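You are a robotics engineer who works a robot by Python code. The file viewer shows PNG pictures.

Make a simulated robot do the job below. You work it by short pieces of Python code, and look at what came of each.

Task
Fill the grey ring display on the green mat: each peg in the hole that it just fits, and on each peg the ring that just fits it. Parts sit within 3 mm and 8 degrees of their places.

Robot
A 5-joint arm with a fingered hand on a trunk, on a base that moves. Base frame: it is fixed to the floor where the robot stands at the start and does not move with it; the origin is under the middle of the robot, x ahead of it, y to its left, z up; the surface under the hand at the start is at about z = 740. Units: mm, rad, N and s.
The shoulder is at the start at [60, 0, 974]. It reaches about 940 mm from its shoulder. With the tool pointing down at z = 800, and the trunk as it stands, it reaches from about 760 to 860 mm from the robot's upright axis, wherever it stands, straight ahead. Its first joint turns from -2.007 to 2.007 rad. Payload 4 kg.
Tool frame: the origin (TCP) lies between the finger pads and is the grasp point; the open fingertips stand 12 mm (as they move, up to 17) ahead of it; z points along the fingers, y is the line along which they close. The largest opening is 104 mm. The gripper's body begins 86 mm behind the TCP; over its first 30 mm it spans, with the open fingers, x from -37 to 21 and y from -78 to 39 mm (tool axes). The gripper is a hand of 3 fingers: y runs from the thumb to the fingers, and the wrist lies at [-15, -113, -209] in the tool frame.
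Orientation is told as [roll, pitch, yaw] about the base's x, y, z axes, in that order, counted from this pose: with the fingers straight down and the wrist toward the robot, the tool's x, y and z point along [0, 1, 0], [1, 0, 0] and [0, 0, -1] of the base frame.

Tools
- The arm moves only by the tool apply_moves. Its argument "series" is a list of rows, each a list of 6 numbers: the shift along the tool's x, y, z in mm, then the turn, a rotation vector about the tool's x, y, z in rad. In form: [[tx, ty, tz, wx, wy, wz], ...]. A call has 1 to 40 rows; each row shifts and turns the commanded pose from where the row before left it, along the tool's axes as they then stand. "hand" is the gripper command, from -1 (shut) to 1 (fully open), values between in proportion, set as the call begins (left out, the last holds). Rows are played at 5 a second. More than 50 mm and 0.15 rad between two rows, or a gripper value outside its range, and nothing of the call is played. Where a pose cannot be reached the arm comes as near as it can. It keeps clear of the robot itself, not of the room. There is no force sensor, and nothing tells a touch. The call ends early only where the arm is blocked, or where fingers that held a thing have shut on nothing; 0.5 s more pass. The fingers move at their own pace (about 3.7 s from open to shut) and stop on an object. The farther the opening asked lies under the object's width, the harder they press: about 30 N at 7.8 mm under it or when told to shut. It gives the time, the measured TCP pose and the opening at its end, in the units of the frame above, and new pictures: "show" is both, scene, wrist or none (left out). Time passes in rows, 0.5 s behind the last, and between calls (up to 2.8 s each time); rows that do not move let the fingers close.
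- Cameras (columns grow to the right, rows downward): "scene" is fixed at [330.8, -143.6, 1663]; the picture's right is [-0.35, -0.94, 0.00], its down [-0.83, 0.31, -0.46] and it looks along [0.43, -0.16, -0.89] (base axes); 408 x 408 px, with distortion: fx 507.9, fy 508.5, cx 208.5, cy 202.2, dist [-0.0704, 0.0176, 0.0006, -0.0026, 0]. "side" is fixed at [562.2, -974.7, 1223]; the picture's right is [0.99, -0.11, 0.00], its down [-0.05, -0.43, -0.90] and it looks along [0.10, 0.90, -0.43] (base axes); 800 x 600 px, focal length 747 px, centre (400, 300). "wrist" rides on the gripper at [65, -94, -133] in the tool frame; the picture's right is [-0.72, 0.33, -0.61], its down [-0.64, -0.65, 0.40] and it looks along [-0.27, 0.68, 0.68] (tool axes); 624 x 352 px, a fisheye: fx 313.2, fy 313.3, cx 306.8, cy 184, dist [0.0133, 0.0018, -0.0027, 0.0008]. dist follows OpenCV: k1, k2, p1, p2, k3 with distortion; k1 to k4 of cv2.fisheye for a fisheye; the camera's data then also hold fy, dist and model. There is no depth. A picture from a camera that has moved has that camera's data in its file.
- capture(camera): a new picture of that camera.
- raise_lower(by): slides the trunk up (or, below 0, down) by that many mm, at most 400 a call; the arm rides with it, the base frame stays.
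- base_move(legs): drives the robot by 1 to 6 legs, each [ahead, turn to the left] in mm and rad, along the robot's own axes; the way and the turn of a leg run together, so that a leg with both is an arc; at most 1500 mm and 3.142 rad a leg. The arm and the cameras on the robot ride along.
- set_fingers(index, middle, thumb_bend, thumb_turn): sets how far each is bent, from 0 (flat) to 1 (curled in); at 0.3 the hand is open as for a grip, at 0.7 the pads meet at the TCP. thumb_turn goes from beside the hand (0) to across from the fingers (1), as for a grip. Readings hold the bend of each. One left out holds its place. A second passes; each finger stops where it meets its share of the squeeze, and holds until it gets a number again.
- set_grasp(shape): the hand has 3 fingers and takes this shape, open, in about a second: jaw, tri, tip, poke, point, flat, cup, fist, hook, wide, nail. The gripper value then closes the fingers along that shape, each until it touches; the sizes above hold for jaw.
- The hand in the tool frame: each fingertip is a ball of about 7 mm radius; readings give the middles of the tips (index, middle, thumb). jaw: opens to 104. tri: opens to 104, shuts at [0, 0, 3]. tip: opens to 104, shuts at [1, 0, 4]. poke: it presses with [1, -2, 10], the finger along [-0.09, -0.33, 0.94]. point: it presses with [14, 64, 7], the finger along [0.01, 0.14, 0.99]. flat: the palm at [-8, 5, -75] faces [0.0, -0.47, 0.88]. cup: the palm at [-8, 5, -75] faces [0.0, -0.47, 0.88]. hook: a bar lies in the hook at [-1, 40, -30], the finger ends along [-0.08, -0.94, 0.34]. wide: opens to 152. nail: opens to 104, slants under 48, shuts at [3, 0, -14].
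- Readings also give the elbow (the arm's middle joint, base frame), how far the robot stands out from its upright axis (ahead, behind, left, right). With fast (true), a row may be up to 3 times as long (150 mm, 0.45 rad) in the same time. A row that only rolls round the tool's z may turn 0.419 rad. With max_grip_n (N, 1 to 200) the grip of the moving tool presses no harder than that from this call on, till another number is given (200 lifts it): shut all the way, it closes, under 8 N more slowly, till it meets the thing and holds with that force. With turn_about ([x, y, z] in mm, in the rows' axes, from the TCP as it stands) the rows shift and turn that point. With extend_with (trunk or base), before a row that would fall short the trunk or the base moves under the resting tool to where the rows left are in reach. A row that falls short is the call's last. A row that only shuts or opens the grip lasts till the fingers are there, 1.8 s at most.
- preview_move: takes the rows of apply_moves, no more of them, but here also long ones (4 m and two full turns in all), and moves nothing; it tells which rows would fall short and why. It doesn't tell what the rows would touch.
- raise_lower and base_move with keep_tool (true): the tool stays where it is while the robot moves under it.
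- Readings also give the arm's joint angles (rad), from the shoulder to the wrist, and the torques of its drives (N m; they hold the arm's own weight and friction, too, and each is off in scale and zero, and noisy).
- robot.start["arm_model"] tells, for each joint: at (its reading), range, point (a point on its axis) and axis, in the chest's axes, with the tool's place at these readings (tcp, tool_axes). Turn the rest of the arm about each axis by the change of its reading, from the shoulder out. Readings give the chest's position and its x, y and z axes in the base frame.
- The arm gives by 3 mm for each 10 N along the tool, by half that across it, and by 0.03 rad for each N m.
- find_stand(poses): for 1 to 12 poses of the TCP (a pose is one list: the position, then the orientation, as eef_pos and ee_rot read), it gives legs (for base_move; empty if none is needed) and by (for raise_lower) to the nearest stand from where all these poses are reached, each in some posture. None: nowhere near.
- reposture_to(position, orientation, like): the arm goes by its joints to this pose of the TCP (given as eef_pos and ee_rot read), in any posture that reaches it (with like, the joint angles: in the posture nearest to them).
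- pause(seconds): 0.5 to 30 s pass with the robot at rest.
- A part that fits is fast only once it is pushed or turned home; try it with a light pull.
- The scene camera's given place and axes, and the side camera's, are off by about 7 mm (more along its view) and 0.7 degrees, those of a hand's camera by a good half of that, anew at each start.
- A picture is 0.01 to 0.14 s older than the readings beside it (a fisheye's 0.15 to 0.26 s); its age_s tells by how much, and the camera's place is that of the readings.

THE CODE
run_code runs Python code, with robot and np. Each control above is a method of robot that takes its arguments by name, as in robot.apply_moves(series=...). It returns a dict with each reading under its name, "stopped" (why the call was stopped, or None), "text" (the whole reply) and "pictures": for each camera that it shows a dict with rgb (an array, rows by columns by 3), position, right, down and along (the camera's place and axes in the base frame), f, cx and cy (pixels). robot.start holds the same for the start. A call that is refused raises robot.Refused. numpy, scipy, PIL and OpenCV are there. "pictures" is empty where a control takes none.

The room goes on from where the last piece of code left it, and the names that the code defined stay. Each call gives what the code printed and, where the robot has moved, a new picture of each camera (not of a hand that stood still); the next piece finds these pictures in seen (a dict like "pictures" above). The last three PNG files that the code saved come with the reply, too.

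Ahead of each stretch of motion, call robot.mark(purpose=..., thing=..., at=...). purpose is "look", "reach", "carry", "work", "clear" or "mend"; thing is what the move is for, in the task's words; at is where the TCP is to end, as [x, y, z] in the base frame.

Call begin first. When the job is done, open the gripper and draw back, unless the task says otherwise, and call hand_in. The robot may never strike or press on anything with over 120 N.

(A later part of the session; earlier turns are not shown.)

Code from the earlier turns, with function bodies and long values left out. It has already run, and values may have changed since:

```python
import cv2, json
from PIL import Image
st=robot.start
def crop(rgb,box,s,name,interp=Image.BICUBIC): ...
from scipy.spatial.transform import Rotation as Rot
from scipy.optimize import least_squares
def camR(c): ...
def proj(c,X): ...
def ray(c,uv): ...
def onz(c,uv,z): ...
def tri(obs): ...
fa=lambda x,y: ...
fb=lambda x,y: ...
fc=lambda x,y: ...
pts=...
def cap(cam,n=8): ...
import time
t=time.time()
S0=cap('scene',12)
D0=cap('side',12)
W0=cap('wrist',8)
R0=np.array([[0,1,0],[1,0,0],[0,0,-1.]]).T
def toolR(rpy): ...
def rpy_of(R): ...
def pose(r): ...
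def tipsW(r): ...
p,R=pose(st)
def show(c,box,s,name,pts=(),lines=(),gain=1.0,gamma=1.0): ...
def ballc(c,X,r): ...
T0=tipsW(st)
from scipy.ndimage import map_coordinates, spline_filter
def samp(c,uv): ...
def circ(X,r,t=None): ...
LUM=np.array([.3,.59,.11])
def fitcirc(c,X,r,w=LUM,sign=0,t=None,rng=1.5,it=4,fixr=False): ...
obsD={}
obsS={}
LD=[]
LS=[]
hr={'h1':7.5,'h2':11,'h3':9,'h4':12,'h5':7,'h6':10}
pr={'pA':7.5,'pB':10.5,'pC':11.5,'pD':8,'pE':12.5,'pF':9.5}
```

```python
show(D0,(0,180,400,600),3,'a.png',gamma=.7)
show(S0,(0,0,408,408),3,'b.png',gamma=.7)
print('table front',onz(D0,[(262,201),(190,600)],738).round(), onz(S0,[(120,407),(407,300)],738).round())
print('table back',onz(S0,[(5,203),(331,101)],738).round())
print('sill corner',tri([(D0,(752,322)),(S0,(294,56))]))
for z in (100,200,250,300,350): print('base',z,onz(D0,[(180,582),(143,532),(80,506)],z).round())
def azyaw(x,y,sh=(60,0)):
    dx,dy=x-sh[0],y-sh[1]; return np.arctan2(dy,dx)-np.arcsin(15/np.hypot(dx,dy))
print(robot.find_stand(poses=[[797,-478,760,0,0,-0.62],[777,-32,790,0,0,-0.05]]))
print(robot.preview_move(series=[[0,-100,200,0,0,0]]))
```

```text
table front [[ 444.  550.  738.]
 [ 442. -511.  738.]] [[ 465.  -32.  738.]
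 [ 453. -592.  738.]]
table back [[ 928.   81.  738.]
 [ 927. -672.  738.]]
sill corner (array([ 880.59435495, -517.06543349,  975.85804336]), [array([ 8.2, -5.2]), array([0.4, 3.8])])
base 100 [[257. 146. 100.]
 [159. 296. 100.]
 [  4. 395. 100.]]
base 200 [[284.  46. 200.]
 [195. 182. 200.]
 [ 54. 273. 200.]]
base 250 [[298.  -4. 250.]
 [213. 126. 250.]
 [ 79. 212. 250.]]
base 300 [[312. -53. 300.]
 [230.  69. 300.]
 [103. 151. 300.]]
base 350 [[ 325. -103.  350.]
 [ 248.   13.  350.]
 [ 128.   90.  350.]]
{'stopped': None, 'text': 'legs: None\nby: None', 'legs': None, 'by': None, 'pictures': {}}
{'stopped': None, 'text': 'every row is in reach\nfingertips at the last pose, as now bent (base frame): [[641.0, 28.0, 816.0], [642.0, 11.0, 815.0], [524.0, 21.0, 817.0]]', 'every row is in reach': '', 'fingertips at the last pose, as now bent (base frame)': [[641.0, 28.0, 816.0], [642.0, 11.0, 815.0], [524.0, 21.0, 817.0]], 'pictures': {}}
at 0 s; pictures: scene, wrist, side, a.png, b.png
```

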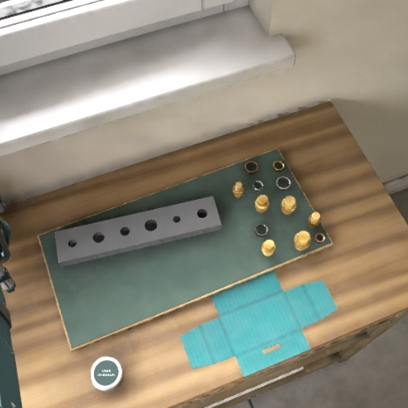

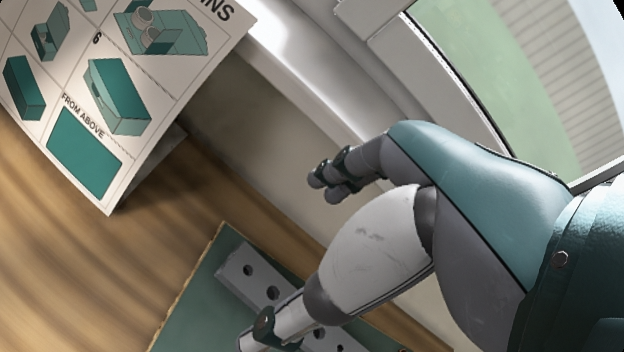

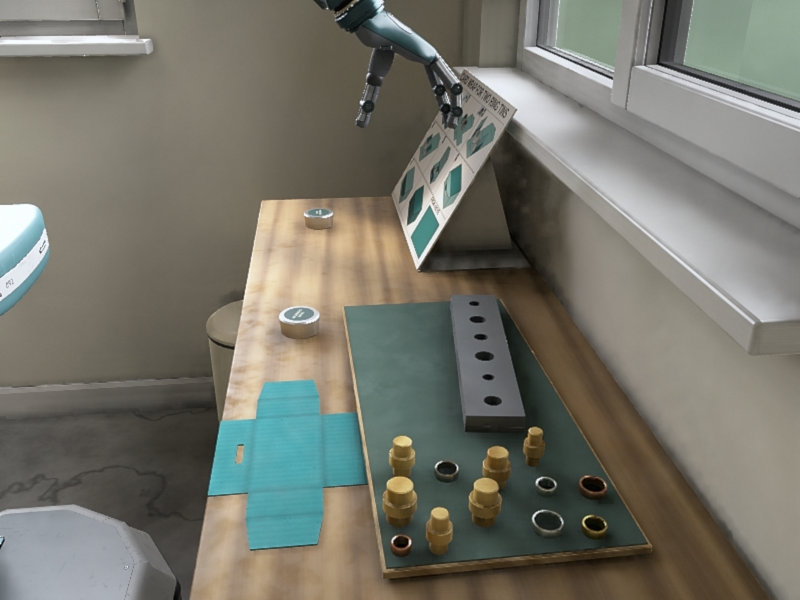

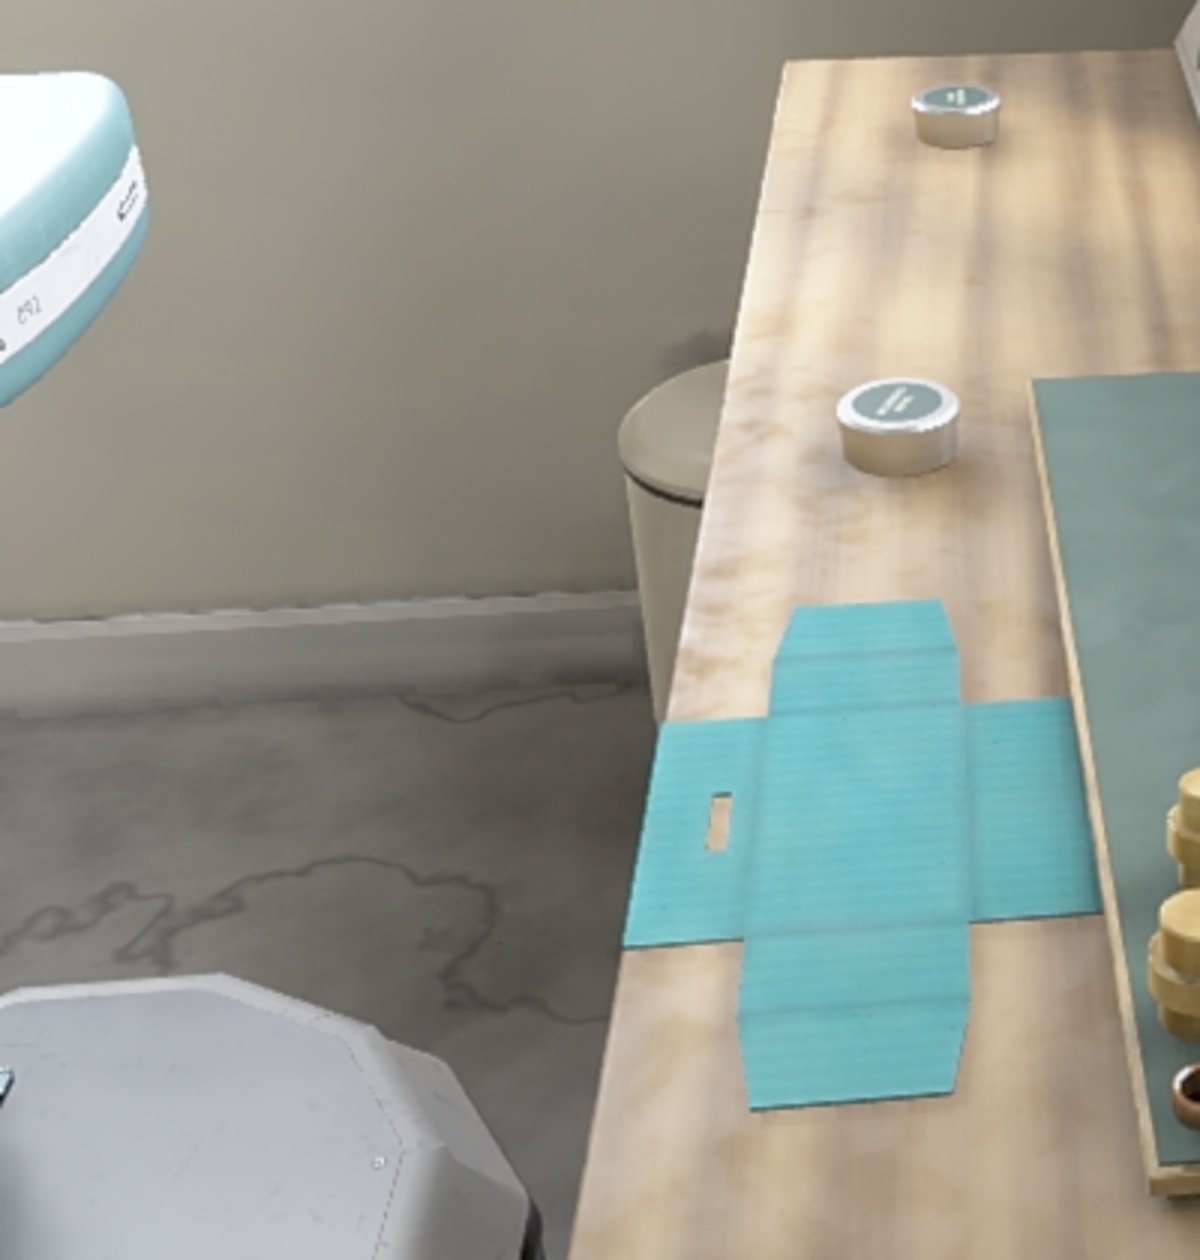

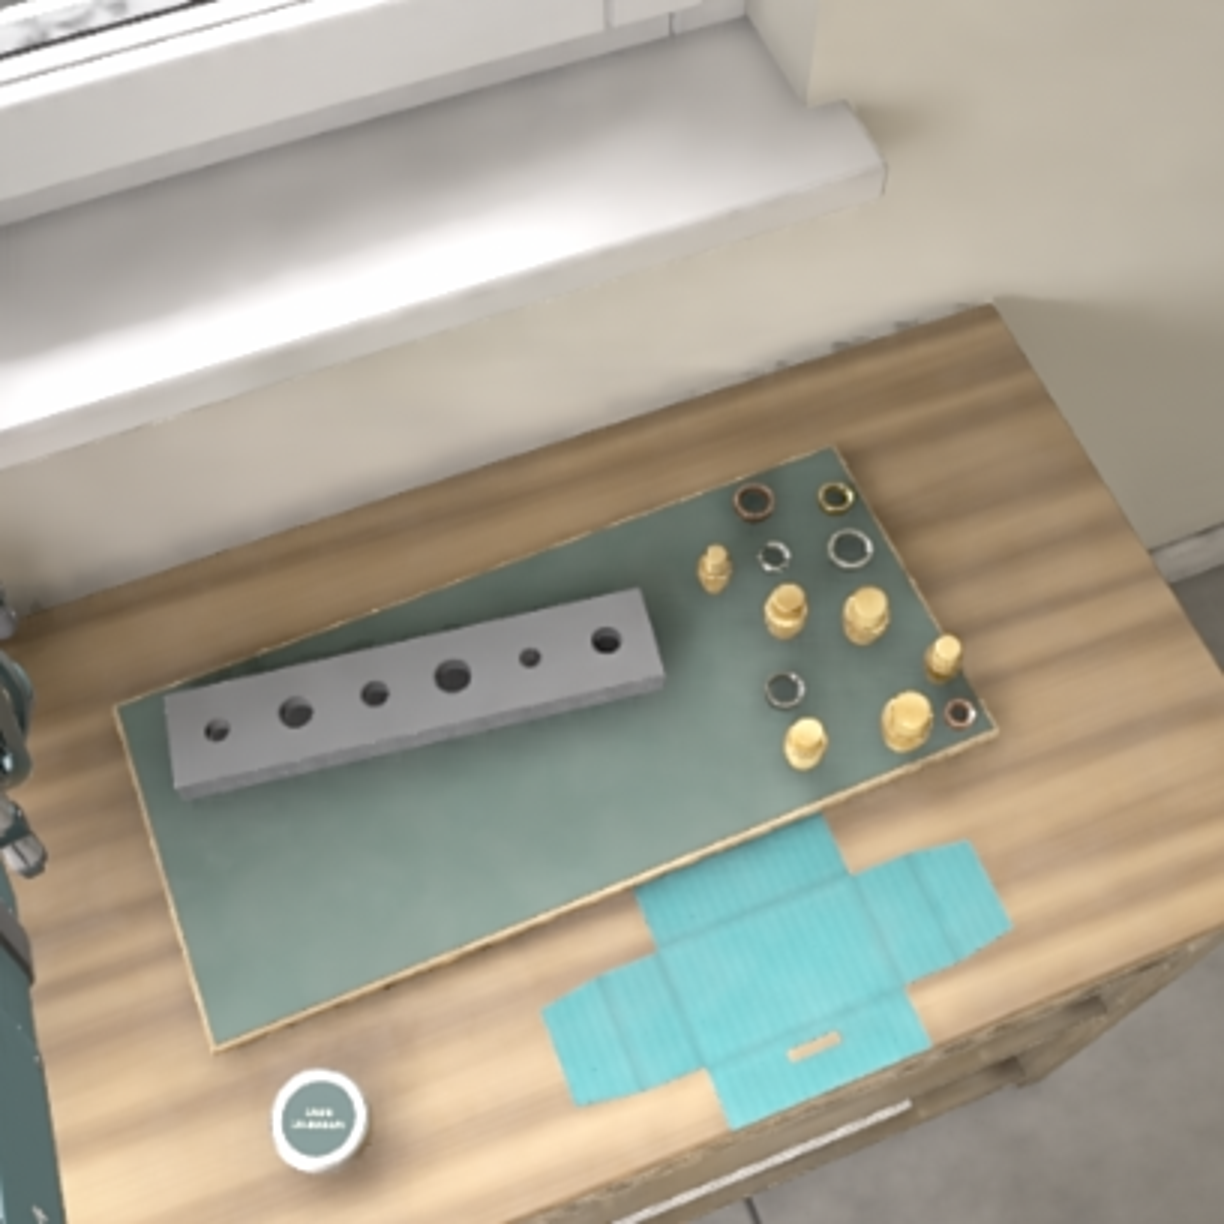

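```python
am=st['arm_model']; JI=[0,1,3,5,6]
def fk(q5):
    p=np.array(am['tcp'],float); R=np.array(am['tool_axes']).T
    for j,q in list(zip(JI,q5))[::-1]:
        ax=np.array(am['axis'][j]); ax/=np.linalg.norm(ax); M=Rot.from_rotvec(ax*(q-am['at'][j])).as_matrix(); o=np.array(am['point'][j])
        p=o+M@(p-o); R=M@R
    return p,R
def ik(X,chest,CR,zdir=(0,0,-1)):
    def f(q):
        p,R=fk(q); return np.r_[chest+CR@p-X,300*(CR@R[:,2]-np.array(zdir))]
    o=least_squares(f,[0.3,.8,1.2,.5,0]); p,R=fk(o.x); u,_,vt=np.linalg.svd(CR@R); return o.x,u@vt,np.abs(o.fun).max()
for (bx,by,h) in [(80,0,0),(100,0,0),(120,0,0),(140,0,0),(200,0,0),(100,-13,-.25),(60,-200,0)]:
    ch=np.array([bx,by,973.3]); CR=Rot.from_euler('z',h).as_matrix(); ps=[]
    for X in ([797,-478,760],[777,-32,790],[620,-486,760]):
        q,R,e=ik(np.array(X),ch,CR); ps.append(list(X)+list(rpy_of(R)))
        if X[0]==797: print(bx,by,h,q.round(2),round(e,2),rpy_of(R).round(3))
    print(robot.find_stand(poses=ps)['text'])
```

```text
80 0 0 [0.65 1.47 0.21 0.81 0.  ] 0.45 [ 0.    -0.001 -0.648]
legs: None
by: None
100 0 0 [0.66 1.25 0.63 0.61 0.  ] 0.0 [ 0.     0.    -0.663]
legs: None
by: None
120 0 0 [0.68 1.16 0.81 0.52 0.  ] 0.0 [ 0.     0.    -0.678]
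legs: None
by: None
140 0 0 [0.69 1.09 0.95 0.45 0.  ] 0.0 [ 0.     0.    -0.695]
legs: [[150.0, 0.0]]
by: 0.0
200 0 0 [0.75 0.93 1.26 0.3  0.  ] 0.0 [ 0.     0.    -0.748]
legs: None
by: None
100 -13 -0.25 [0.38 1.17 0.8  0.53 0.  ] 0.0 [ 0.     0.    -0.633]
legs: None
by: None
60 -200 0 [0.41 0.97 1.18 0.34 0.  ] 0.0 [ 0.    0.   -0.41]
legs: [[0.0, -1.25], [237.2, 0.0], [0.0, 1.511]]
by: 0.0
at 0 s; pictures: scene, wrist, side
```

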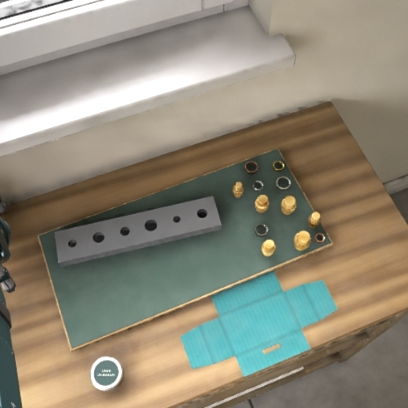

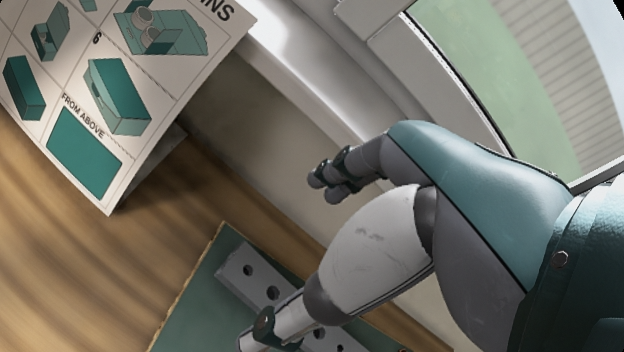

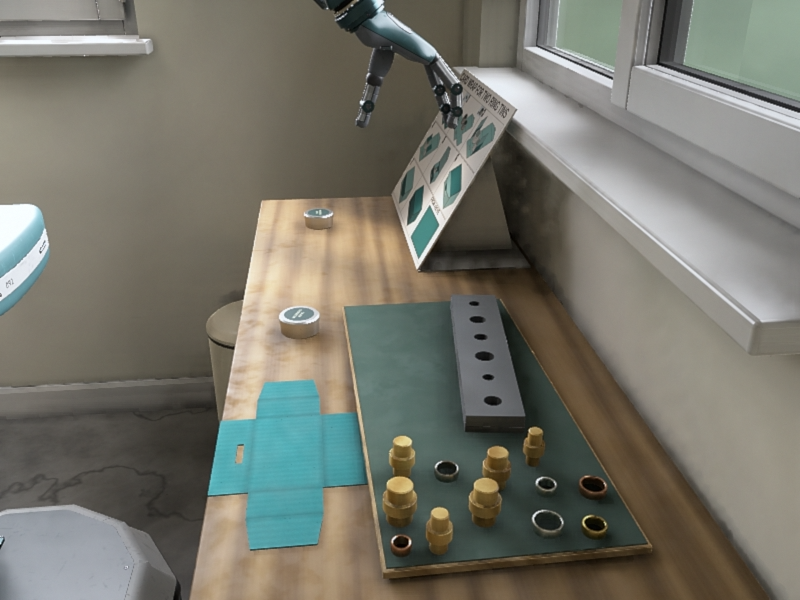

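```python
LOG=[dict(r=st,scene=S0,side=D0,wrist=W0,tag='start')]
def snap(r,tag,n=6,cams=('scene','side','wrist')):
    e=dict(r=r,tag=tag)
    for c in cams: e[c]=cap(c,n)
    LOG.append(e); return e
robot.mark(purpose='reach',thing='pegs on the green mat',at=[803,20,1018])
r=robot.base_move(legs=[[120,0]])
print(r['text'])
e=snap(r,'base')
for k in ('scene','side','wrist'): print({a:b for a,b in e[k].items() if a in('position','right','down','along')})
```

```text
t: 1.3
eef_pos: [803.5, 18.9, 1020.1]
ee_rot: [0.005, -0.003, 0.001]
finger_gap: 103.8
shape: jaw
bend: [0.3, 0.3, 0.3, 0.97]
fingertips: [[5.8, 57.7, 2.3], [-11.0, 58.3, 4.1], [-1.3, -58.9, 2.3]]
joint angles: [-0.009, 0.367, 0.0, 1.445, 0.0, 0.684, 0.007]
joint torques: [-0.25, -12.29, 0.86, -6.42, 0.02, -1.21, 0.07]
elbow: [339.2, -0.1, 1277.1]
trunk travel left (down, up): [-487.0, 503.0]
robot x, y, heading: [123.2, -4.0, -0.002]
stands out: [758.0, 286.0, 326.0, 326.0]
chest position: [120.0, -0.6, 973.0]
chest axes: [[1.0, -0.0021, 0.0011], [0.0021, 1.0, -0.0001], [-0.0011, 0.0001, 1.0]]
{'position': array([ 330.8, -143.6, 1663. ]), 'right': array([-0.3534, -0.9355,  0.    ]), 'down': array([-0.83  ,  0.3136, -0.4612]), 'along': array([ 0.4315, -0.163 , -0.8873])}
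{'position': array([ 562.2, -974.7, 1223. ]), 'right': array([ 0.9936, -0.1126,  0.    ]), 'down': array([-0.0484, -0.427 , -0.903 ]), 'along': array([ 0.1017,  0.8972, -0.4297])}
{'position': array([ 709. ,   82.7, 1153.4]), 'right': array([ 0.3242, -0.7228,  0.6103]), 'down': array([-0.6531, -0.6377, -0.4082]), 'along': array([ 0.6842, -0.2663, -0.6789])}
at 1 s; pictures: scene, wrist, side
```

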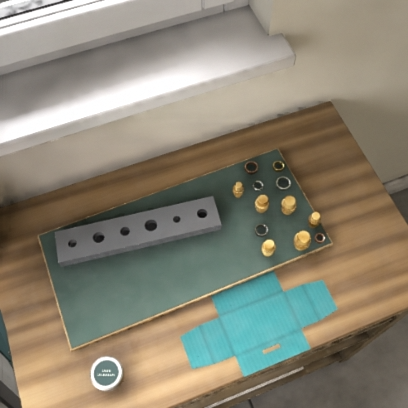

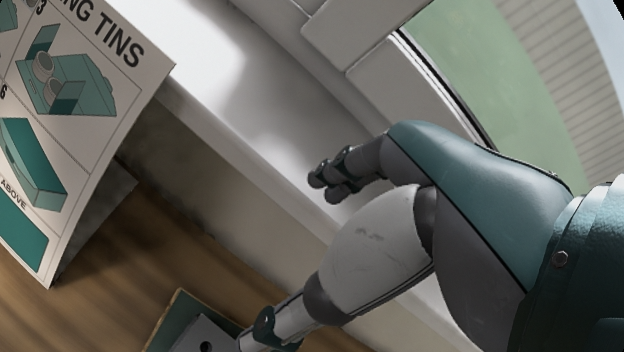

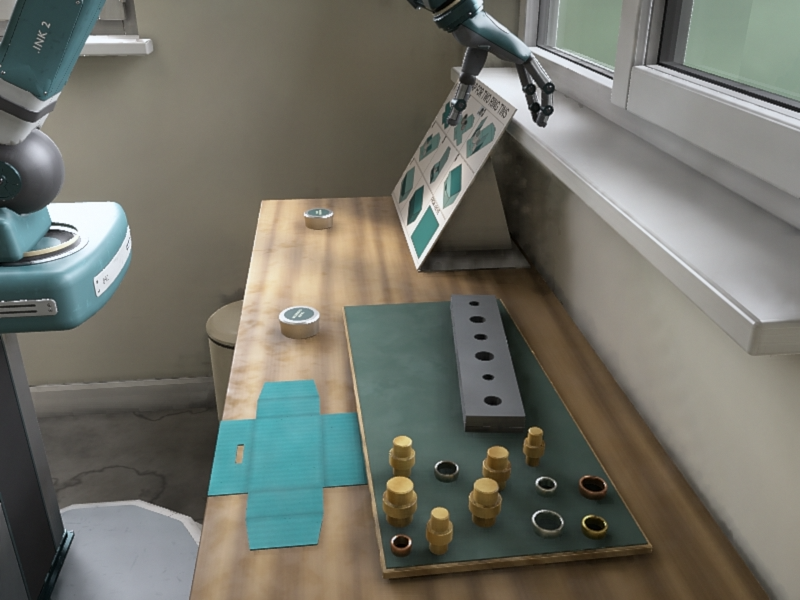

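```python
KEY='fingertips at the last pose, as now bent (base frame)'
def cmdpose(r,n=14):
    rg=np.random.default_rng(0); D=[];Y=[]
    for i in range(n):
        d=rg.uniform(-1,1,3)*[150,150,150]
        o=robot.preview_move(series=[list(d)+[0,0,0]])
        if KEY in o: D.append(d); Y.append(np.array(o[KEY]))
    tp=np.array(r['fingertips']); A=np.concatenate([d+tp for d in D]); B=np.concatenate(Y)
    Rr,_=Rot.align_vectors(B-B.mean(0),A-A.mean(0)); Rm=Rr.as_matrix(); p=B.mean(0)-Rm@A.mean(0)
    return p,Rm,np.std(A@Rm.T+p-B),len(D)
t=time.time()
print(robot.preview_move(series=[[100,0,0,0,0,0]])['text'])
pc,Rc,s,n=cmdpose(r); print(pc,rpy_of(Rc),s,n,time.time()-t)
W1=LOG[1]['wrist']
show(W0,(200,210,420,352),6,'a.png',gamma=.7)
show(W1,(130,270,290,352),6,'b.png',gamma=.7)
show(LOG[1]['side'],(430,80,570,140),9,'c.png',gamma=.7)
```

```text
would fall short: row 1 (row 1: the arm can't take that pose from this posture; short by 62.0 mm and 0.035 rad; no clear posture reaches the last pose from here; with extend_with the robot looks for a place from which the rows are in reach)
fingertips at the last pose, as now bent (base frame): [[862.0, 125.0, 1017.0], [863.0, 108.0, 1016.0], [745.0, 119.0, 1018.0]]
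[ 804.50889797   20.02008617 1019.79416454] [ 0.00513077  0.00075758 -0.00134078] 0.484525259999087 14 4.672686815261841
at 1 s; pictures: scene, wrist, side, a.png, b.png, c.png
```

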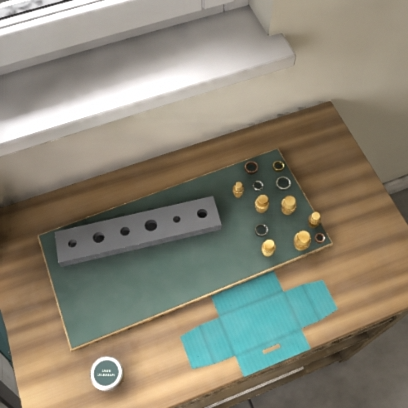

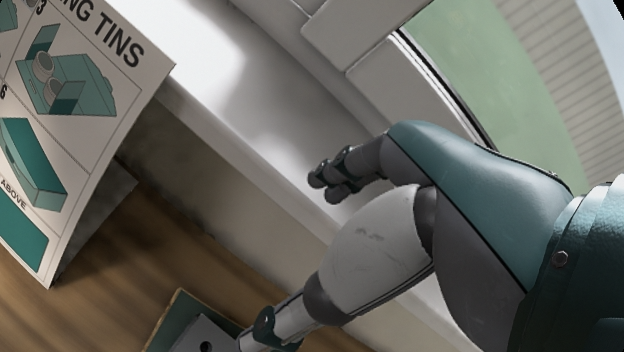

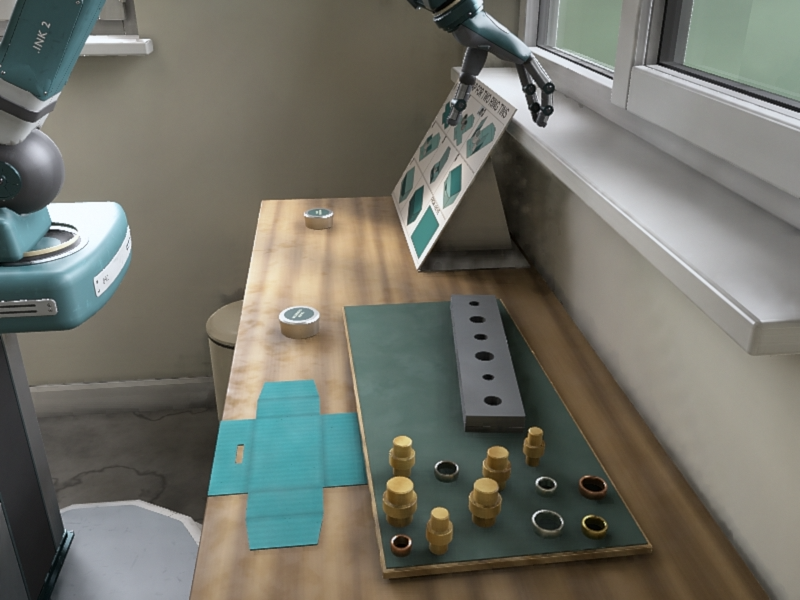

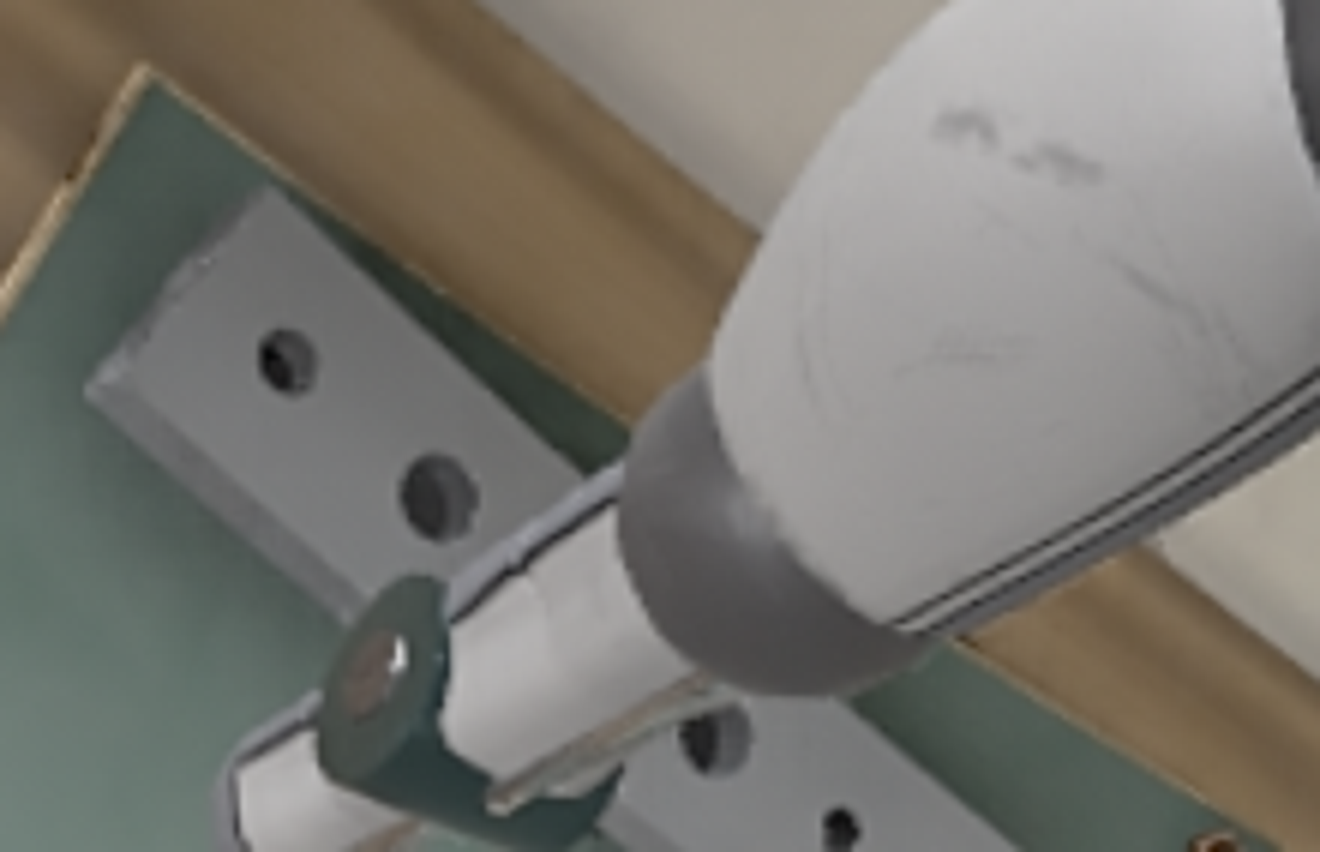

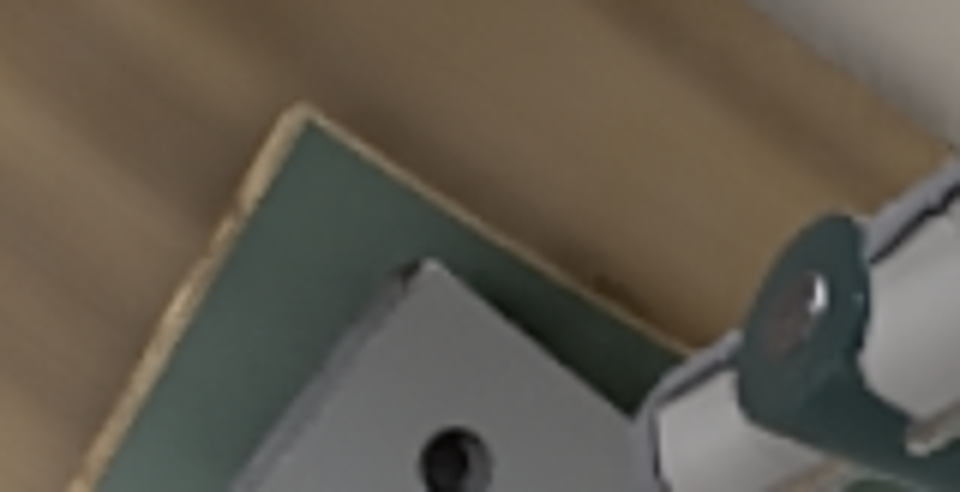

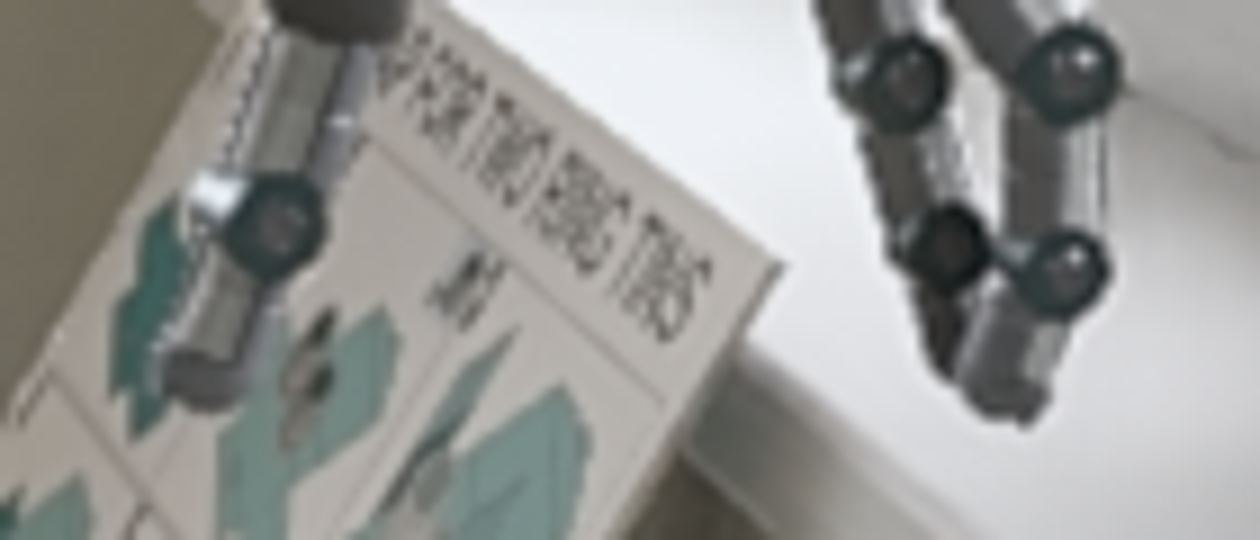

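```python
p_,R_=pose(st); MP=R_.T@(W0['position']-p_); MR=camR(W0)@R_
p_,R_=pose(LOG[1]['r']); print(MP,R_.T@(W1['position']-p_))
OBS=[] # (cam, idx, name, uv, sigma)
for k in hr: OBS+= [('side',0,k,obsD[k],.35),('scene',0,k,obsS[k],.15)]
for k in pr: OBS+= [('side',0,k,obsD[k],.25),('scene',0,k,obsS[k],.3)]
for k in ['r1','r2','r3','r4','r5','r6','b1','b2','b3','b4']: OBS+= [('side',0,k,pts[k][0],.5),('scene',0,k,pts[k][1],.5)]
fw=lambda x,y:np.array([200+x/6,210+y/6]); fw1=lambda x,y:np.array([130+x/6,270+y/6])
for k,uv in dict(h1=fw(288,362),h2=fw(439,497),h4=fw(717,736),b2=fw(270,187),m2=fw(146,64)).items(): OBS.append(('wrist',0,k,uv,.4))
for k,uv in dict(h1=fw1(455,463),b2=fw1(428,258),m2=fw1(306,102)).items(): OBS.append(('wrist',1,k,uv,.4))
OBS+=[('side',0,'m2',fb(423,84),.6),('scene',0,'m2',fc(30,383),.6),('side',0,'m4',fa(77,795),.8),('scene',0,'m4',fc(1212,412),.6),('scene',0,'m3',fc(992,35),.6),('side',0,'m3',np.array([652.5,545]),1.),('scene',0,'m1',np.array([213/3,1050/3]),.6),('side',0,'m1',np.array([1031/3,180+380/3]),.8)]
OBS+=[('side',0,'tin',np.array([898/3,180+403/3]),.6),('scene',0,'tin',np.array([319/3,1119/3]),.4)]
OBS+=[('side',0,'sg1',np.array([430+787/9,80+262/9]),.7),('wrist',0,'sg1',np.array([257,20.]),.7),('wrist',1,'sg1',np.array([176,65.]),1.)]
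OBS+=[('side',0,'sg2',np.array([419,271.]),1.2),('wrist',0,'sg2',np.array([108.5,216.]),.7),('wrist',1,'sg2',np.array([50,290.]),1.)]
# fingertips
OBS+=[('side',0,'T2',np.array([340+197/9,80+382/9]),.6),('side',0,'T1',np.array([340+1006/9,80+390/9]),.8),
      ('side',1,'T2',np.array([430+205/9,80+366/9]),.7),('side',1,'T1',np.array([430+1003/9,80+375/9]),.6),
      ('wrist',0,'T0',np.array([220+485/5,130+245/5]),.6),('wrist',0,'T1',np.array([220+570/5,130+324/5]),.6),('scene',0,'T2',np.array([80/8,190+780/8]),1.)]
ZG={'h':'bar','b':'bar','p':'peg','r':'ring','m':'mat'}
def adjcam(c,v):
    d=dict(c); R=Rot.from_rotvec(v[3:]).as_matrix()@camR(c); d['position']=np.array(c['position'])+v[:3]; d['right'],d['down'],d['along']=R; return d
def wcam(c,p,R,v):
    d=dict(c); M=Rot.from_rotvec(v[3:]).as_matrix()@MR@R.T; d['position']=p+R@(MP+v[:3]); d['right'],d['down'],d['along']=M; return d
PT={}
def BA(verbose=True):
    global CAL,PT,ZZ,TP
    names=sorted({o[2] for o in OBS if o[2][0]!='T'}); idx=sorted({o[1] for o in OBS if o[0]=='wrist' or o[2][0]=='T'})
    gz=sorted({ZG[n[0]] for n in names if n[0] in ZG}); z0=dict(bar=763,peg=787,ring=756,mat=746,top=789)
    x0=[0]*18+[0]*(6*len(idx))+[z0[g] for g in gz]; off={}
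    for n in names:
        X=PT.get(n)
        if X is None: X=tri([(LOG[o[1]][o[0]],o[3]) for o in OBS if o[2]==n])[0]
        off[n]=len(x0); x0+=list(X[:2]) if n[0] in ZG else list(X)
    base={i:pose(LOG[i]['r']) for i in idx}
    lite=lambda c:{k:c[k] for k in c if k not in('rgb','f32','spl')}
    S_,D_,W_=lite(S0),lite(D0),lite(W0)
    groups={}
    for j,o in enumerate(OBS): groups.setdefault((o[0],o[1] if o[0]=='wrist' else 0),[]).append(j)
    def unpack(x):
        tp={i:(base[i][0]+x[18+6*j:21+6*j],Rot.from_rotvec(x[21+6*j:24+6*j]).as_matrix()@base[i][1]) for j,i in enumerate(idx)}
        zz={g:x[18+6*len(idx)+j] for j,g in enumerate(gz)}
        pt={n:(np.r_[x[off[n]:off[n]+2],zz[ZG[n[0]]]] if n[0] in ZG else x[off[n]:off[n]+3].copy()) for n in names}
        return tp,zz,pt
    UV=np.array([o[3] for o in OBS]); SG=np.array([o[4] for o in OBS])
    def f(x,raw=False):
        tp,zz,pt=unpack(x); E=np.zeros((len(OBS),2))
        for (cn,i),js in groups.items():
            c=adjcam(S_,x[:6]) if cn=='scene' else adjcam(D_,x[6:12]) if cn=='side' else wcam(W_,*tp[i],x[12:18])
            X=[tp[OBS[j][1]][0]+tp[OBS[j][1]][1]@np.array(LOG[OBS[j][1]]['r']['fingertips'][int(OBS[j][2][1])]) if OBS[j][2][0]=='T' else pt[OBS[j][2]] for j in js]
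            E[js]=proj(c,X)-UV[js]
        if raw: return E
        pri=np.r_[x[:3]/6,x[3:6]/.009,x[6:9]/6,x[9:12]/.009,x[12:15]/3,x[15:18]/.006,x[18:18+6*len(idx)]/np.tile([.5,.5,.5,.002,.002,.002],len(idx))]
        return np.r_[(E/SG[:,None]).ravel(),pri]
    o=least_squares(f,x0,loss='soft_l1',f_scale=2,x_scale='jac'); x=o.x
    TP,ZZ,PT=unpack(x); CAL=dict(scene=x[:6],side=x[6:12],wrist=x[12:18])
    if verbose:
        sd=np.sqrt(np.diag(np.linalg.inv(o.jac.T@o.jac)))
        for k in CAL: print(k,CAL[k][:3].round(1),CAL[k][3:].round(4))
        print({k:round(v,1) for k,v in ZZ.items()},'sd z',sd[18+6*len(idx)].round(2),'sd h3',sd[off['h3']:off['h3']+2].round(2))
        for n in names: print(n,PT[n].round(1),end='; ')
        E=f(x,True); print('\nrms',np.sqrt((E**2).mean()))
        for ob,e in zip(OBS,E):
            if np.abs(e).max()>2*ob[4]: print(ob[:3],e.round(2))
BA()
```

```text
[  65.44736796  -94.17312791 -132.66866249] [  64.56158016  -94.0358284  -133.26156739]
scene [  8.1  -3.8 -22.9] [-0.0028 -0.001  -0.0126]
side [-0.6  5.2 -1. ] [-0.006  -0.0024  0.0088]
wrist [-0.7  2.5 -1. ] [-0.007  -0.0037 -0.0014]
{'bar': np.float64(774.2), 'mat': np.float64(751.4), 'peg': np.float64(791.3), 'ring': np.float64(761.6)} sd z 1.24 sd h3 [0.99 1.21]
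b1 [747.6  -8.9 774.2]; b2 [809.  -17.1 774.2]; b3 [ 772.2 -321.7  774.2]; b4 [ 709.4 -314.7  774.2]; h1 [774.5 -42.3 774.2]; h2 [768.7 -91.1 774.2]; h3 [ 762.6 -140.7  774.2]; h4 [ 756.4 -189.9  774.2]; h5 [ 750.5 -239.1  774.2]; h6 [ 744.4 -288.4  774.2]; m1 [592.7  13.2 751.4]; m2 [827.7  18.9 751.4]; m3 [ 840.8 -495.6  751.4]; m4 [ 605.7 -500.2  751.4]; pA [ 767.4 -373.2  791.3]; pB [ 722.2 -403.7  791.3]; pC [ 700.6 -450.4  791.3]; pD [ 654.  -481.4  791.3]; pE [ 624.4 -441.8  791.3]; pF [ 634.3 -377.1  791.3]; r1 [ 812.6 -421.8  761.6]; r2 [ 795.3 -474.4  761.6]; r3 [ 768.  -416.8  761.6]; r4 [ 755.  -466.3  761.6]; r5 [ 677.2 -384.   761.6]; r6 [ 621.5 -479.6  761.6]; sg1 [ 866.8  149.1 1004.5]; sg2 [721.4 149.3 745.9]; tin [530.2 -34.9 765.4]; 
rms 0.3120727055315834
('scene', 0, 'm3') [-0.03 -1.33]
at 1 s; pictures: none, as the robot has not moved
```

```python
CH=np.array([120.5,0.,973.2]); CR=np.eye(3)
CMD=dict(p=np.array([804.2,19.7,1019.8]),R=toolR([0.005,0.0,0.0]))
def Rdown(X,zdir=(0,0,-1)): return ik(np.array(X,float),CH,CR,zdir)[1]
def hv(gap): return float(np.clip(-1+2*gap/104,-1,1))
def rows_for(path,zdir=(0,0,-1)):
    p,R=CMD['p'].copy(),CMD['R'].copy(); rows=[]; z0=R[:,2].copy(); n=len(path)
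    for i,X in enumerate(path):
        zd=z0+(np.array(zdir)-z0)*(i+1)/n; Rn=Rdown(X,zd/np.linalg.norm(zd))
        rows.append([float(v) for v in np.r_[R.T@(X-p),Rot.from_matrix(R.T@Rn).as_rotvec()]]); p,R=np.array(X,float),Rn
    return rows,p,R
def play(path,zdir=(0,0,-1),pad=0,**kw):
    rows,p,R=rows_for(path,zdir); rows+=[[0.]*6]*pad
    r=robot.apply_moves(series=rows,**kw); CMD['p'],CMD['R']=p,R
    rep(r); return r
def rep(r):
    q=[r['joint angles'][j] for j in JI]; pf,Rf=fk(q)
    print('t',r['t'],'stopped',r['stopped'],'cmd',CMD['p'].round(1),rpy_of(CMD['R']).round(3),'\n meas',r['eef_pos'],r['ee_rot'],'fk',(CH+pf).round(1),rpy_of(Rf).round(3),'chest',r['chest position'],'\n gap',r['finger_gap'],r['fingertips'],'\n q',q,'tq',r['joint torques'])
def timed(curve,vmax=45,acc=14,vend=None):
    # curve: dense polyline; returns points, one per row, easing in and out
    curve=np.array(curve,float); s=np.r_[0,np.cumsum(np.linalg.norm(np.diff(curve,axis=0),axis=1))]; L=s[-1]
    n=1
    while True:
        v=np.minimum(vmax,np.minimum(acc*(np.arange(n)+.7),(vend or acc)*(np.arange(n)[::-1]+.6)))
        if v.sum()>=L: break
        n+=1
    ss=np.cumsum(v)*L/v.sum()
    return np.c_[[np.interp(ss,s,curve[:,i]) for i in range(3)]].T
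def bez(*P):
    from math import comb
    P=np.array(P,float); n=len(P)-1; t=np.linspace(0,1,200)[:,None]
    return sum(comb(n,i)*t**i*(1-t)**(n-i)*P[i] for i in range(n+1))
GO=np.array([-2.3,0,0])
X=np.r_[PT['pC'][:2],832]; X=X-Rdown(X)@GO
path=timed(bez(CMD['p'],[720,-380,930],X))
rows,_,_=rows_for(path); print(len(rows),robot.preview_move(series=rows)['text'])
robot.mark(purpose='reach',thing='21 mm peg',at=[float(X[0]),float(X[1]),776])
r=play(path,hand=hv(46))
e=snap(r,'hoverC')
```

```text
15 every row is in reach
fingertips at the last pose, as now bent (base frame): [[750.0, -483.0, 829.0], [739.0, -497.0, 828.0], [659.0, -410.0, 830.0]]
t 4.7 stopped None cmd [ 702.1 -448.7  832. ] [ 0.     0.    -0.732] 
 meas [702.9, -449.9, 832.2] [-0.002, 0.003, -0.731] fk [ 702.7 -448.2  830.9] [-0.001  0.002 -0.729] chest [121.2, -0.1, 972.8] 
 gap 45.6 [[6.2, 30.1, 3.9], [-11.0, 30.3, 3.2], [0.2, -31.0, 2.9]] 
 q [0.731, 0.737, 1.401, 0.36, -0.002] tq [0.12, -16.5, 0.94, -5.75, 0.08, -1.18, 0.08]
at 5 s; pictures: scene, wrist, side
```

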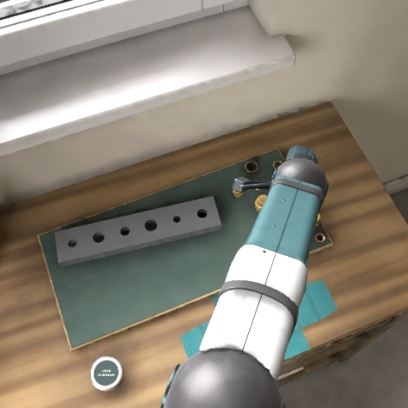

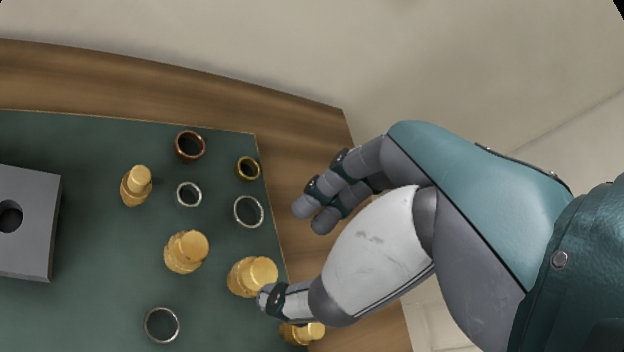

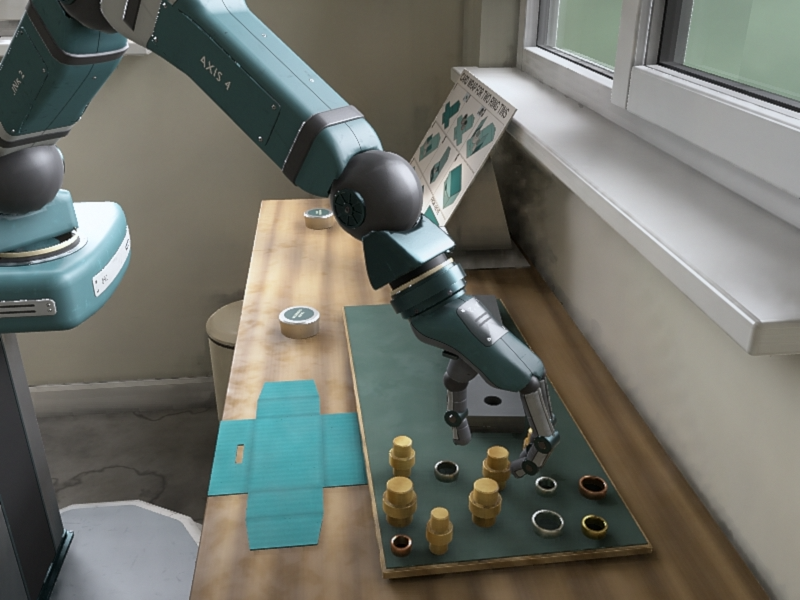

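```python
def cams(i,tp=None):
    e=LOG[i]; i=i%len(LOG); p,R=tp or TP.get(i) or pose(e['r'])
    return adjcam(e['scene'],CAL['scene']) if 'scene' in e else None,adjcam(e['side'],CAL['side']),wcam(e['wrist'],p,R,CAL['wrist']),p,R
S,D,W,p,R=cams(2)
T=p+np.array(LOG[2]['r']['fingertips'])@R.T
rr=dict(r1=13.5,r2=11.5,r3=10.5,r4=14.5,r5=12.5,r6=9.5); pr=dict(pA=6.6,pD=7.6,pF=8.6,pB=9.6,pC=10.6,pE=11.6)
L=[proj(W,circ(PT[k],v)) for k,v in {**rr,**pr,'h6':10}.items()]+[ballc(W,x,7) for x in T]
show(W,(0,110,350,352),4,'a.png',proj(W,[PT['b3'],PT['b4'],PT['m3']]),L,gamma=.8)
show(W,(0,110,350,352),4,'b.png',gamma=.8)
show(D,(430,390,570,500),9,'c.png',proj(D,T),[ballc(D,x,7) for x in T],gamma=.7)
```

```text
at 5 s; pictures: a.png, b.png, c.png
```

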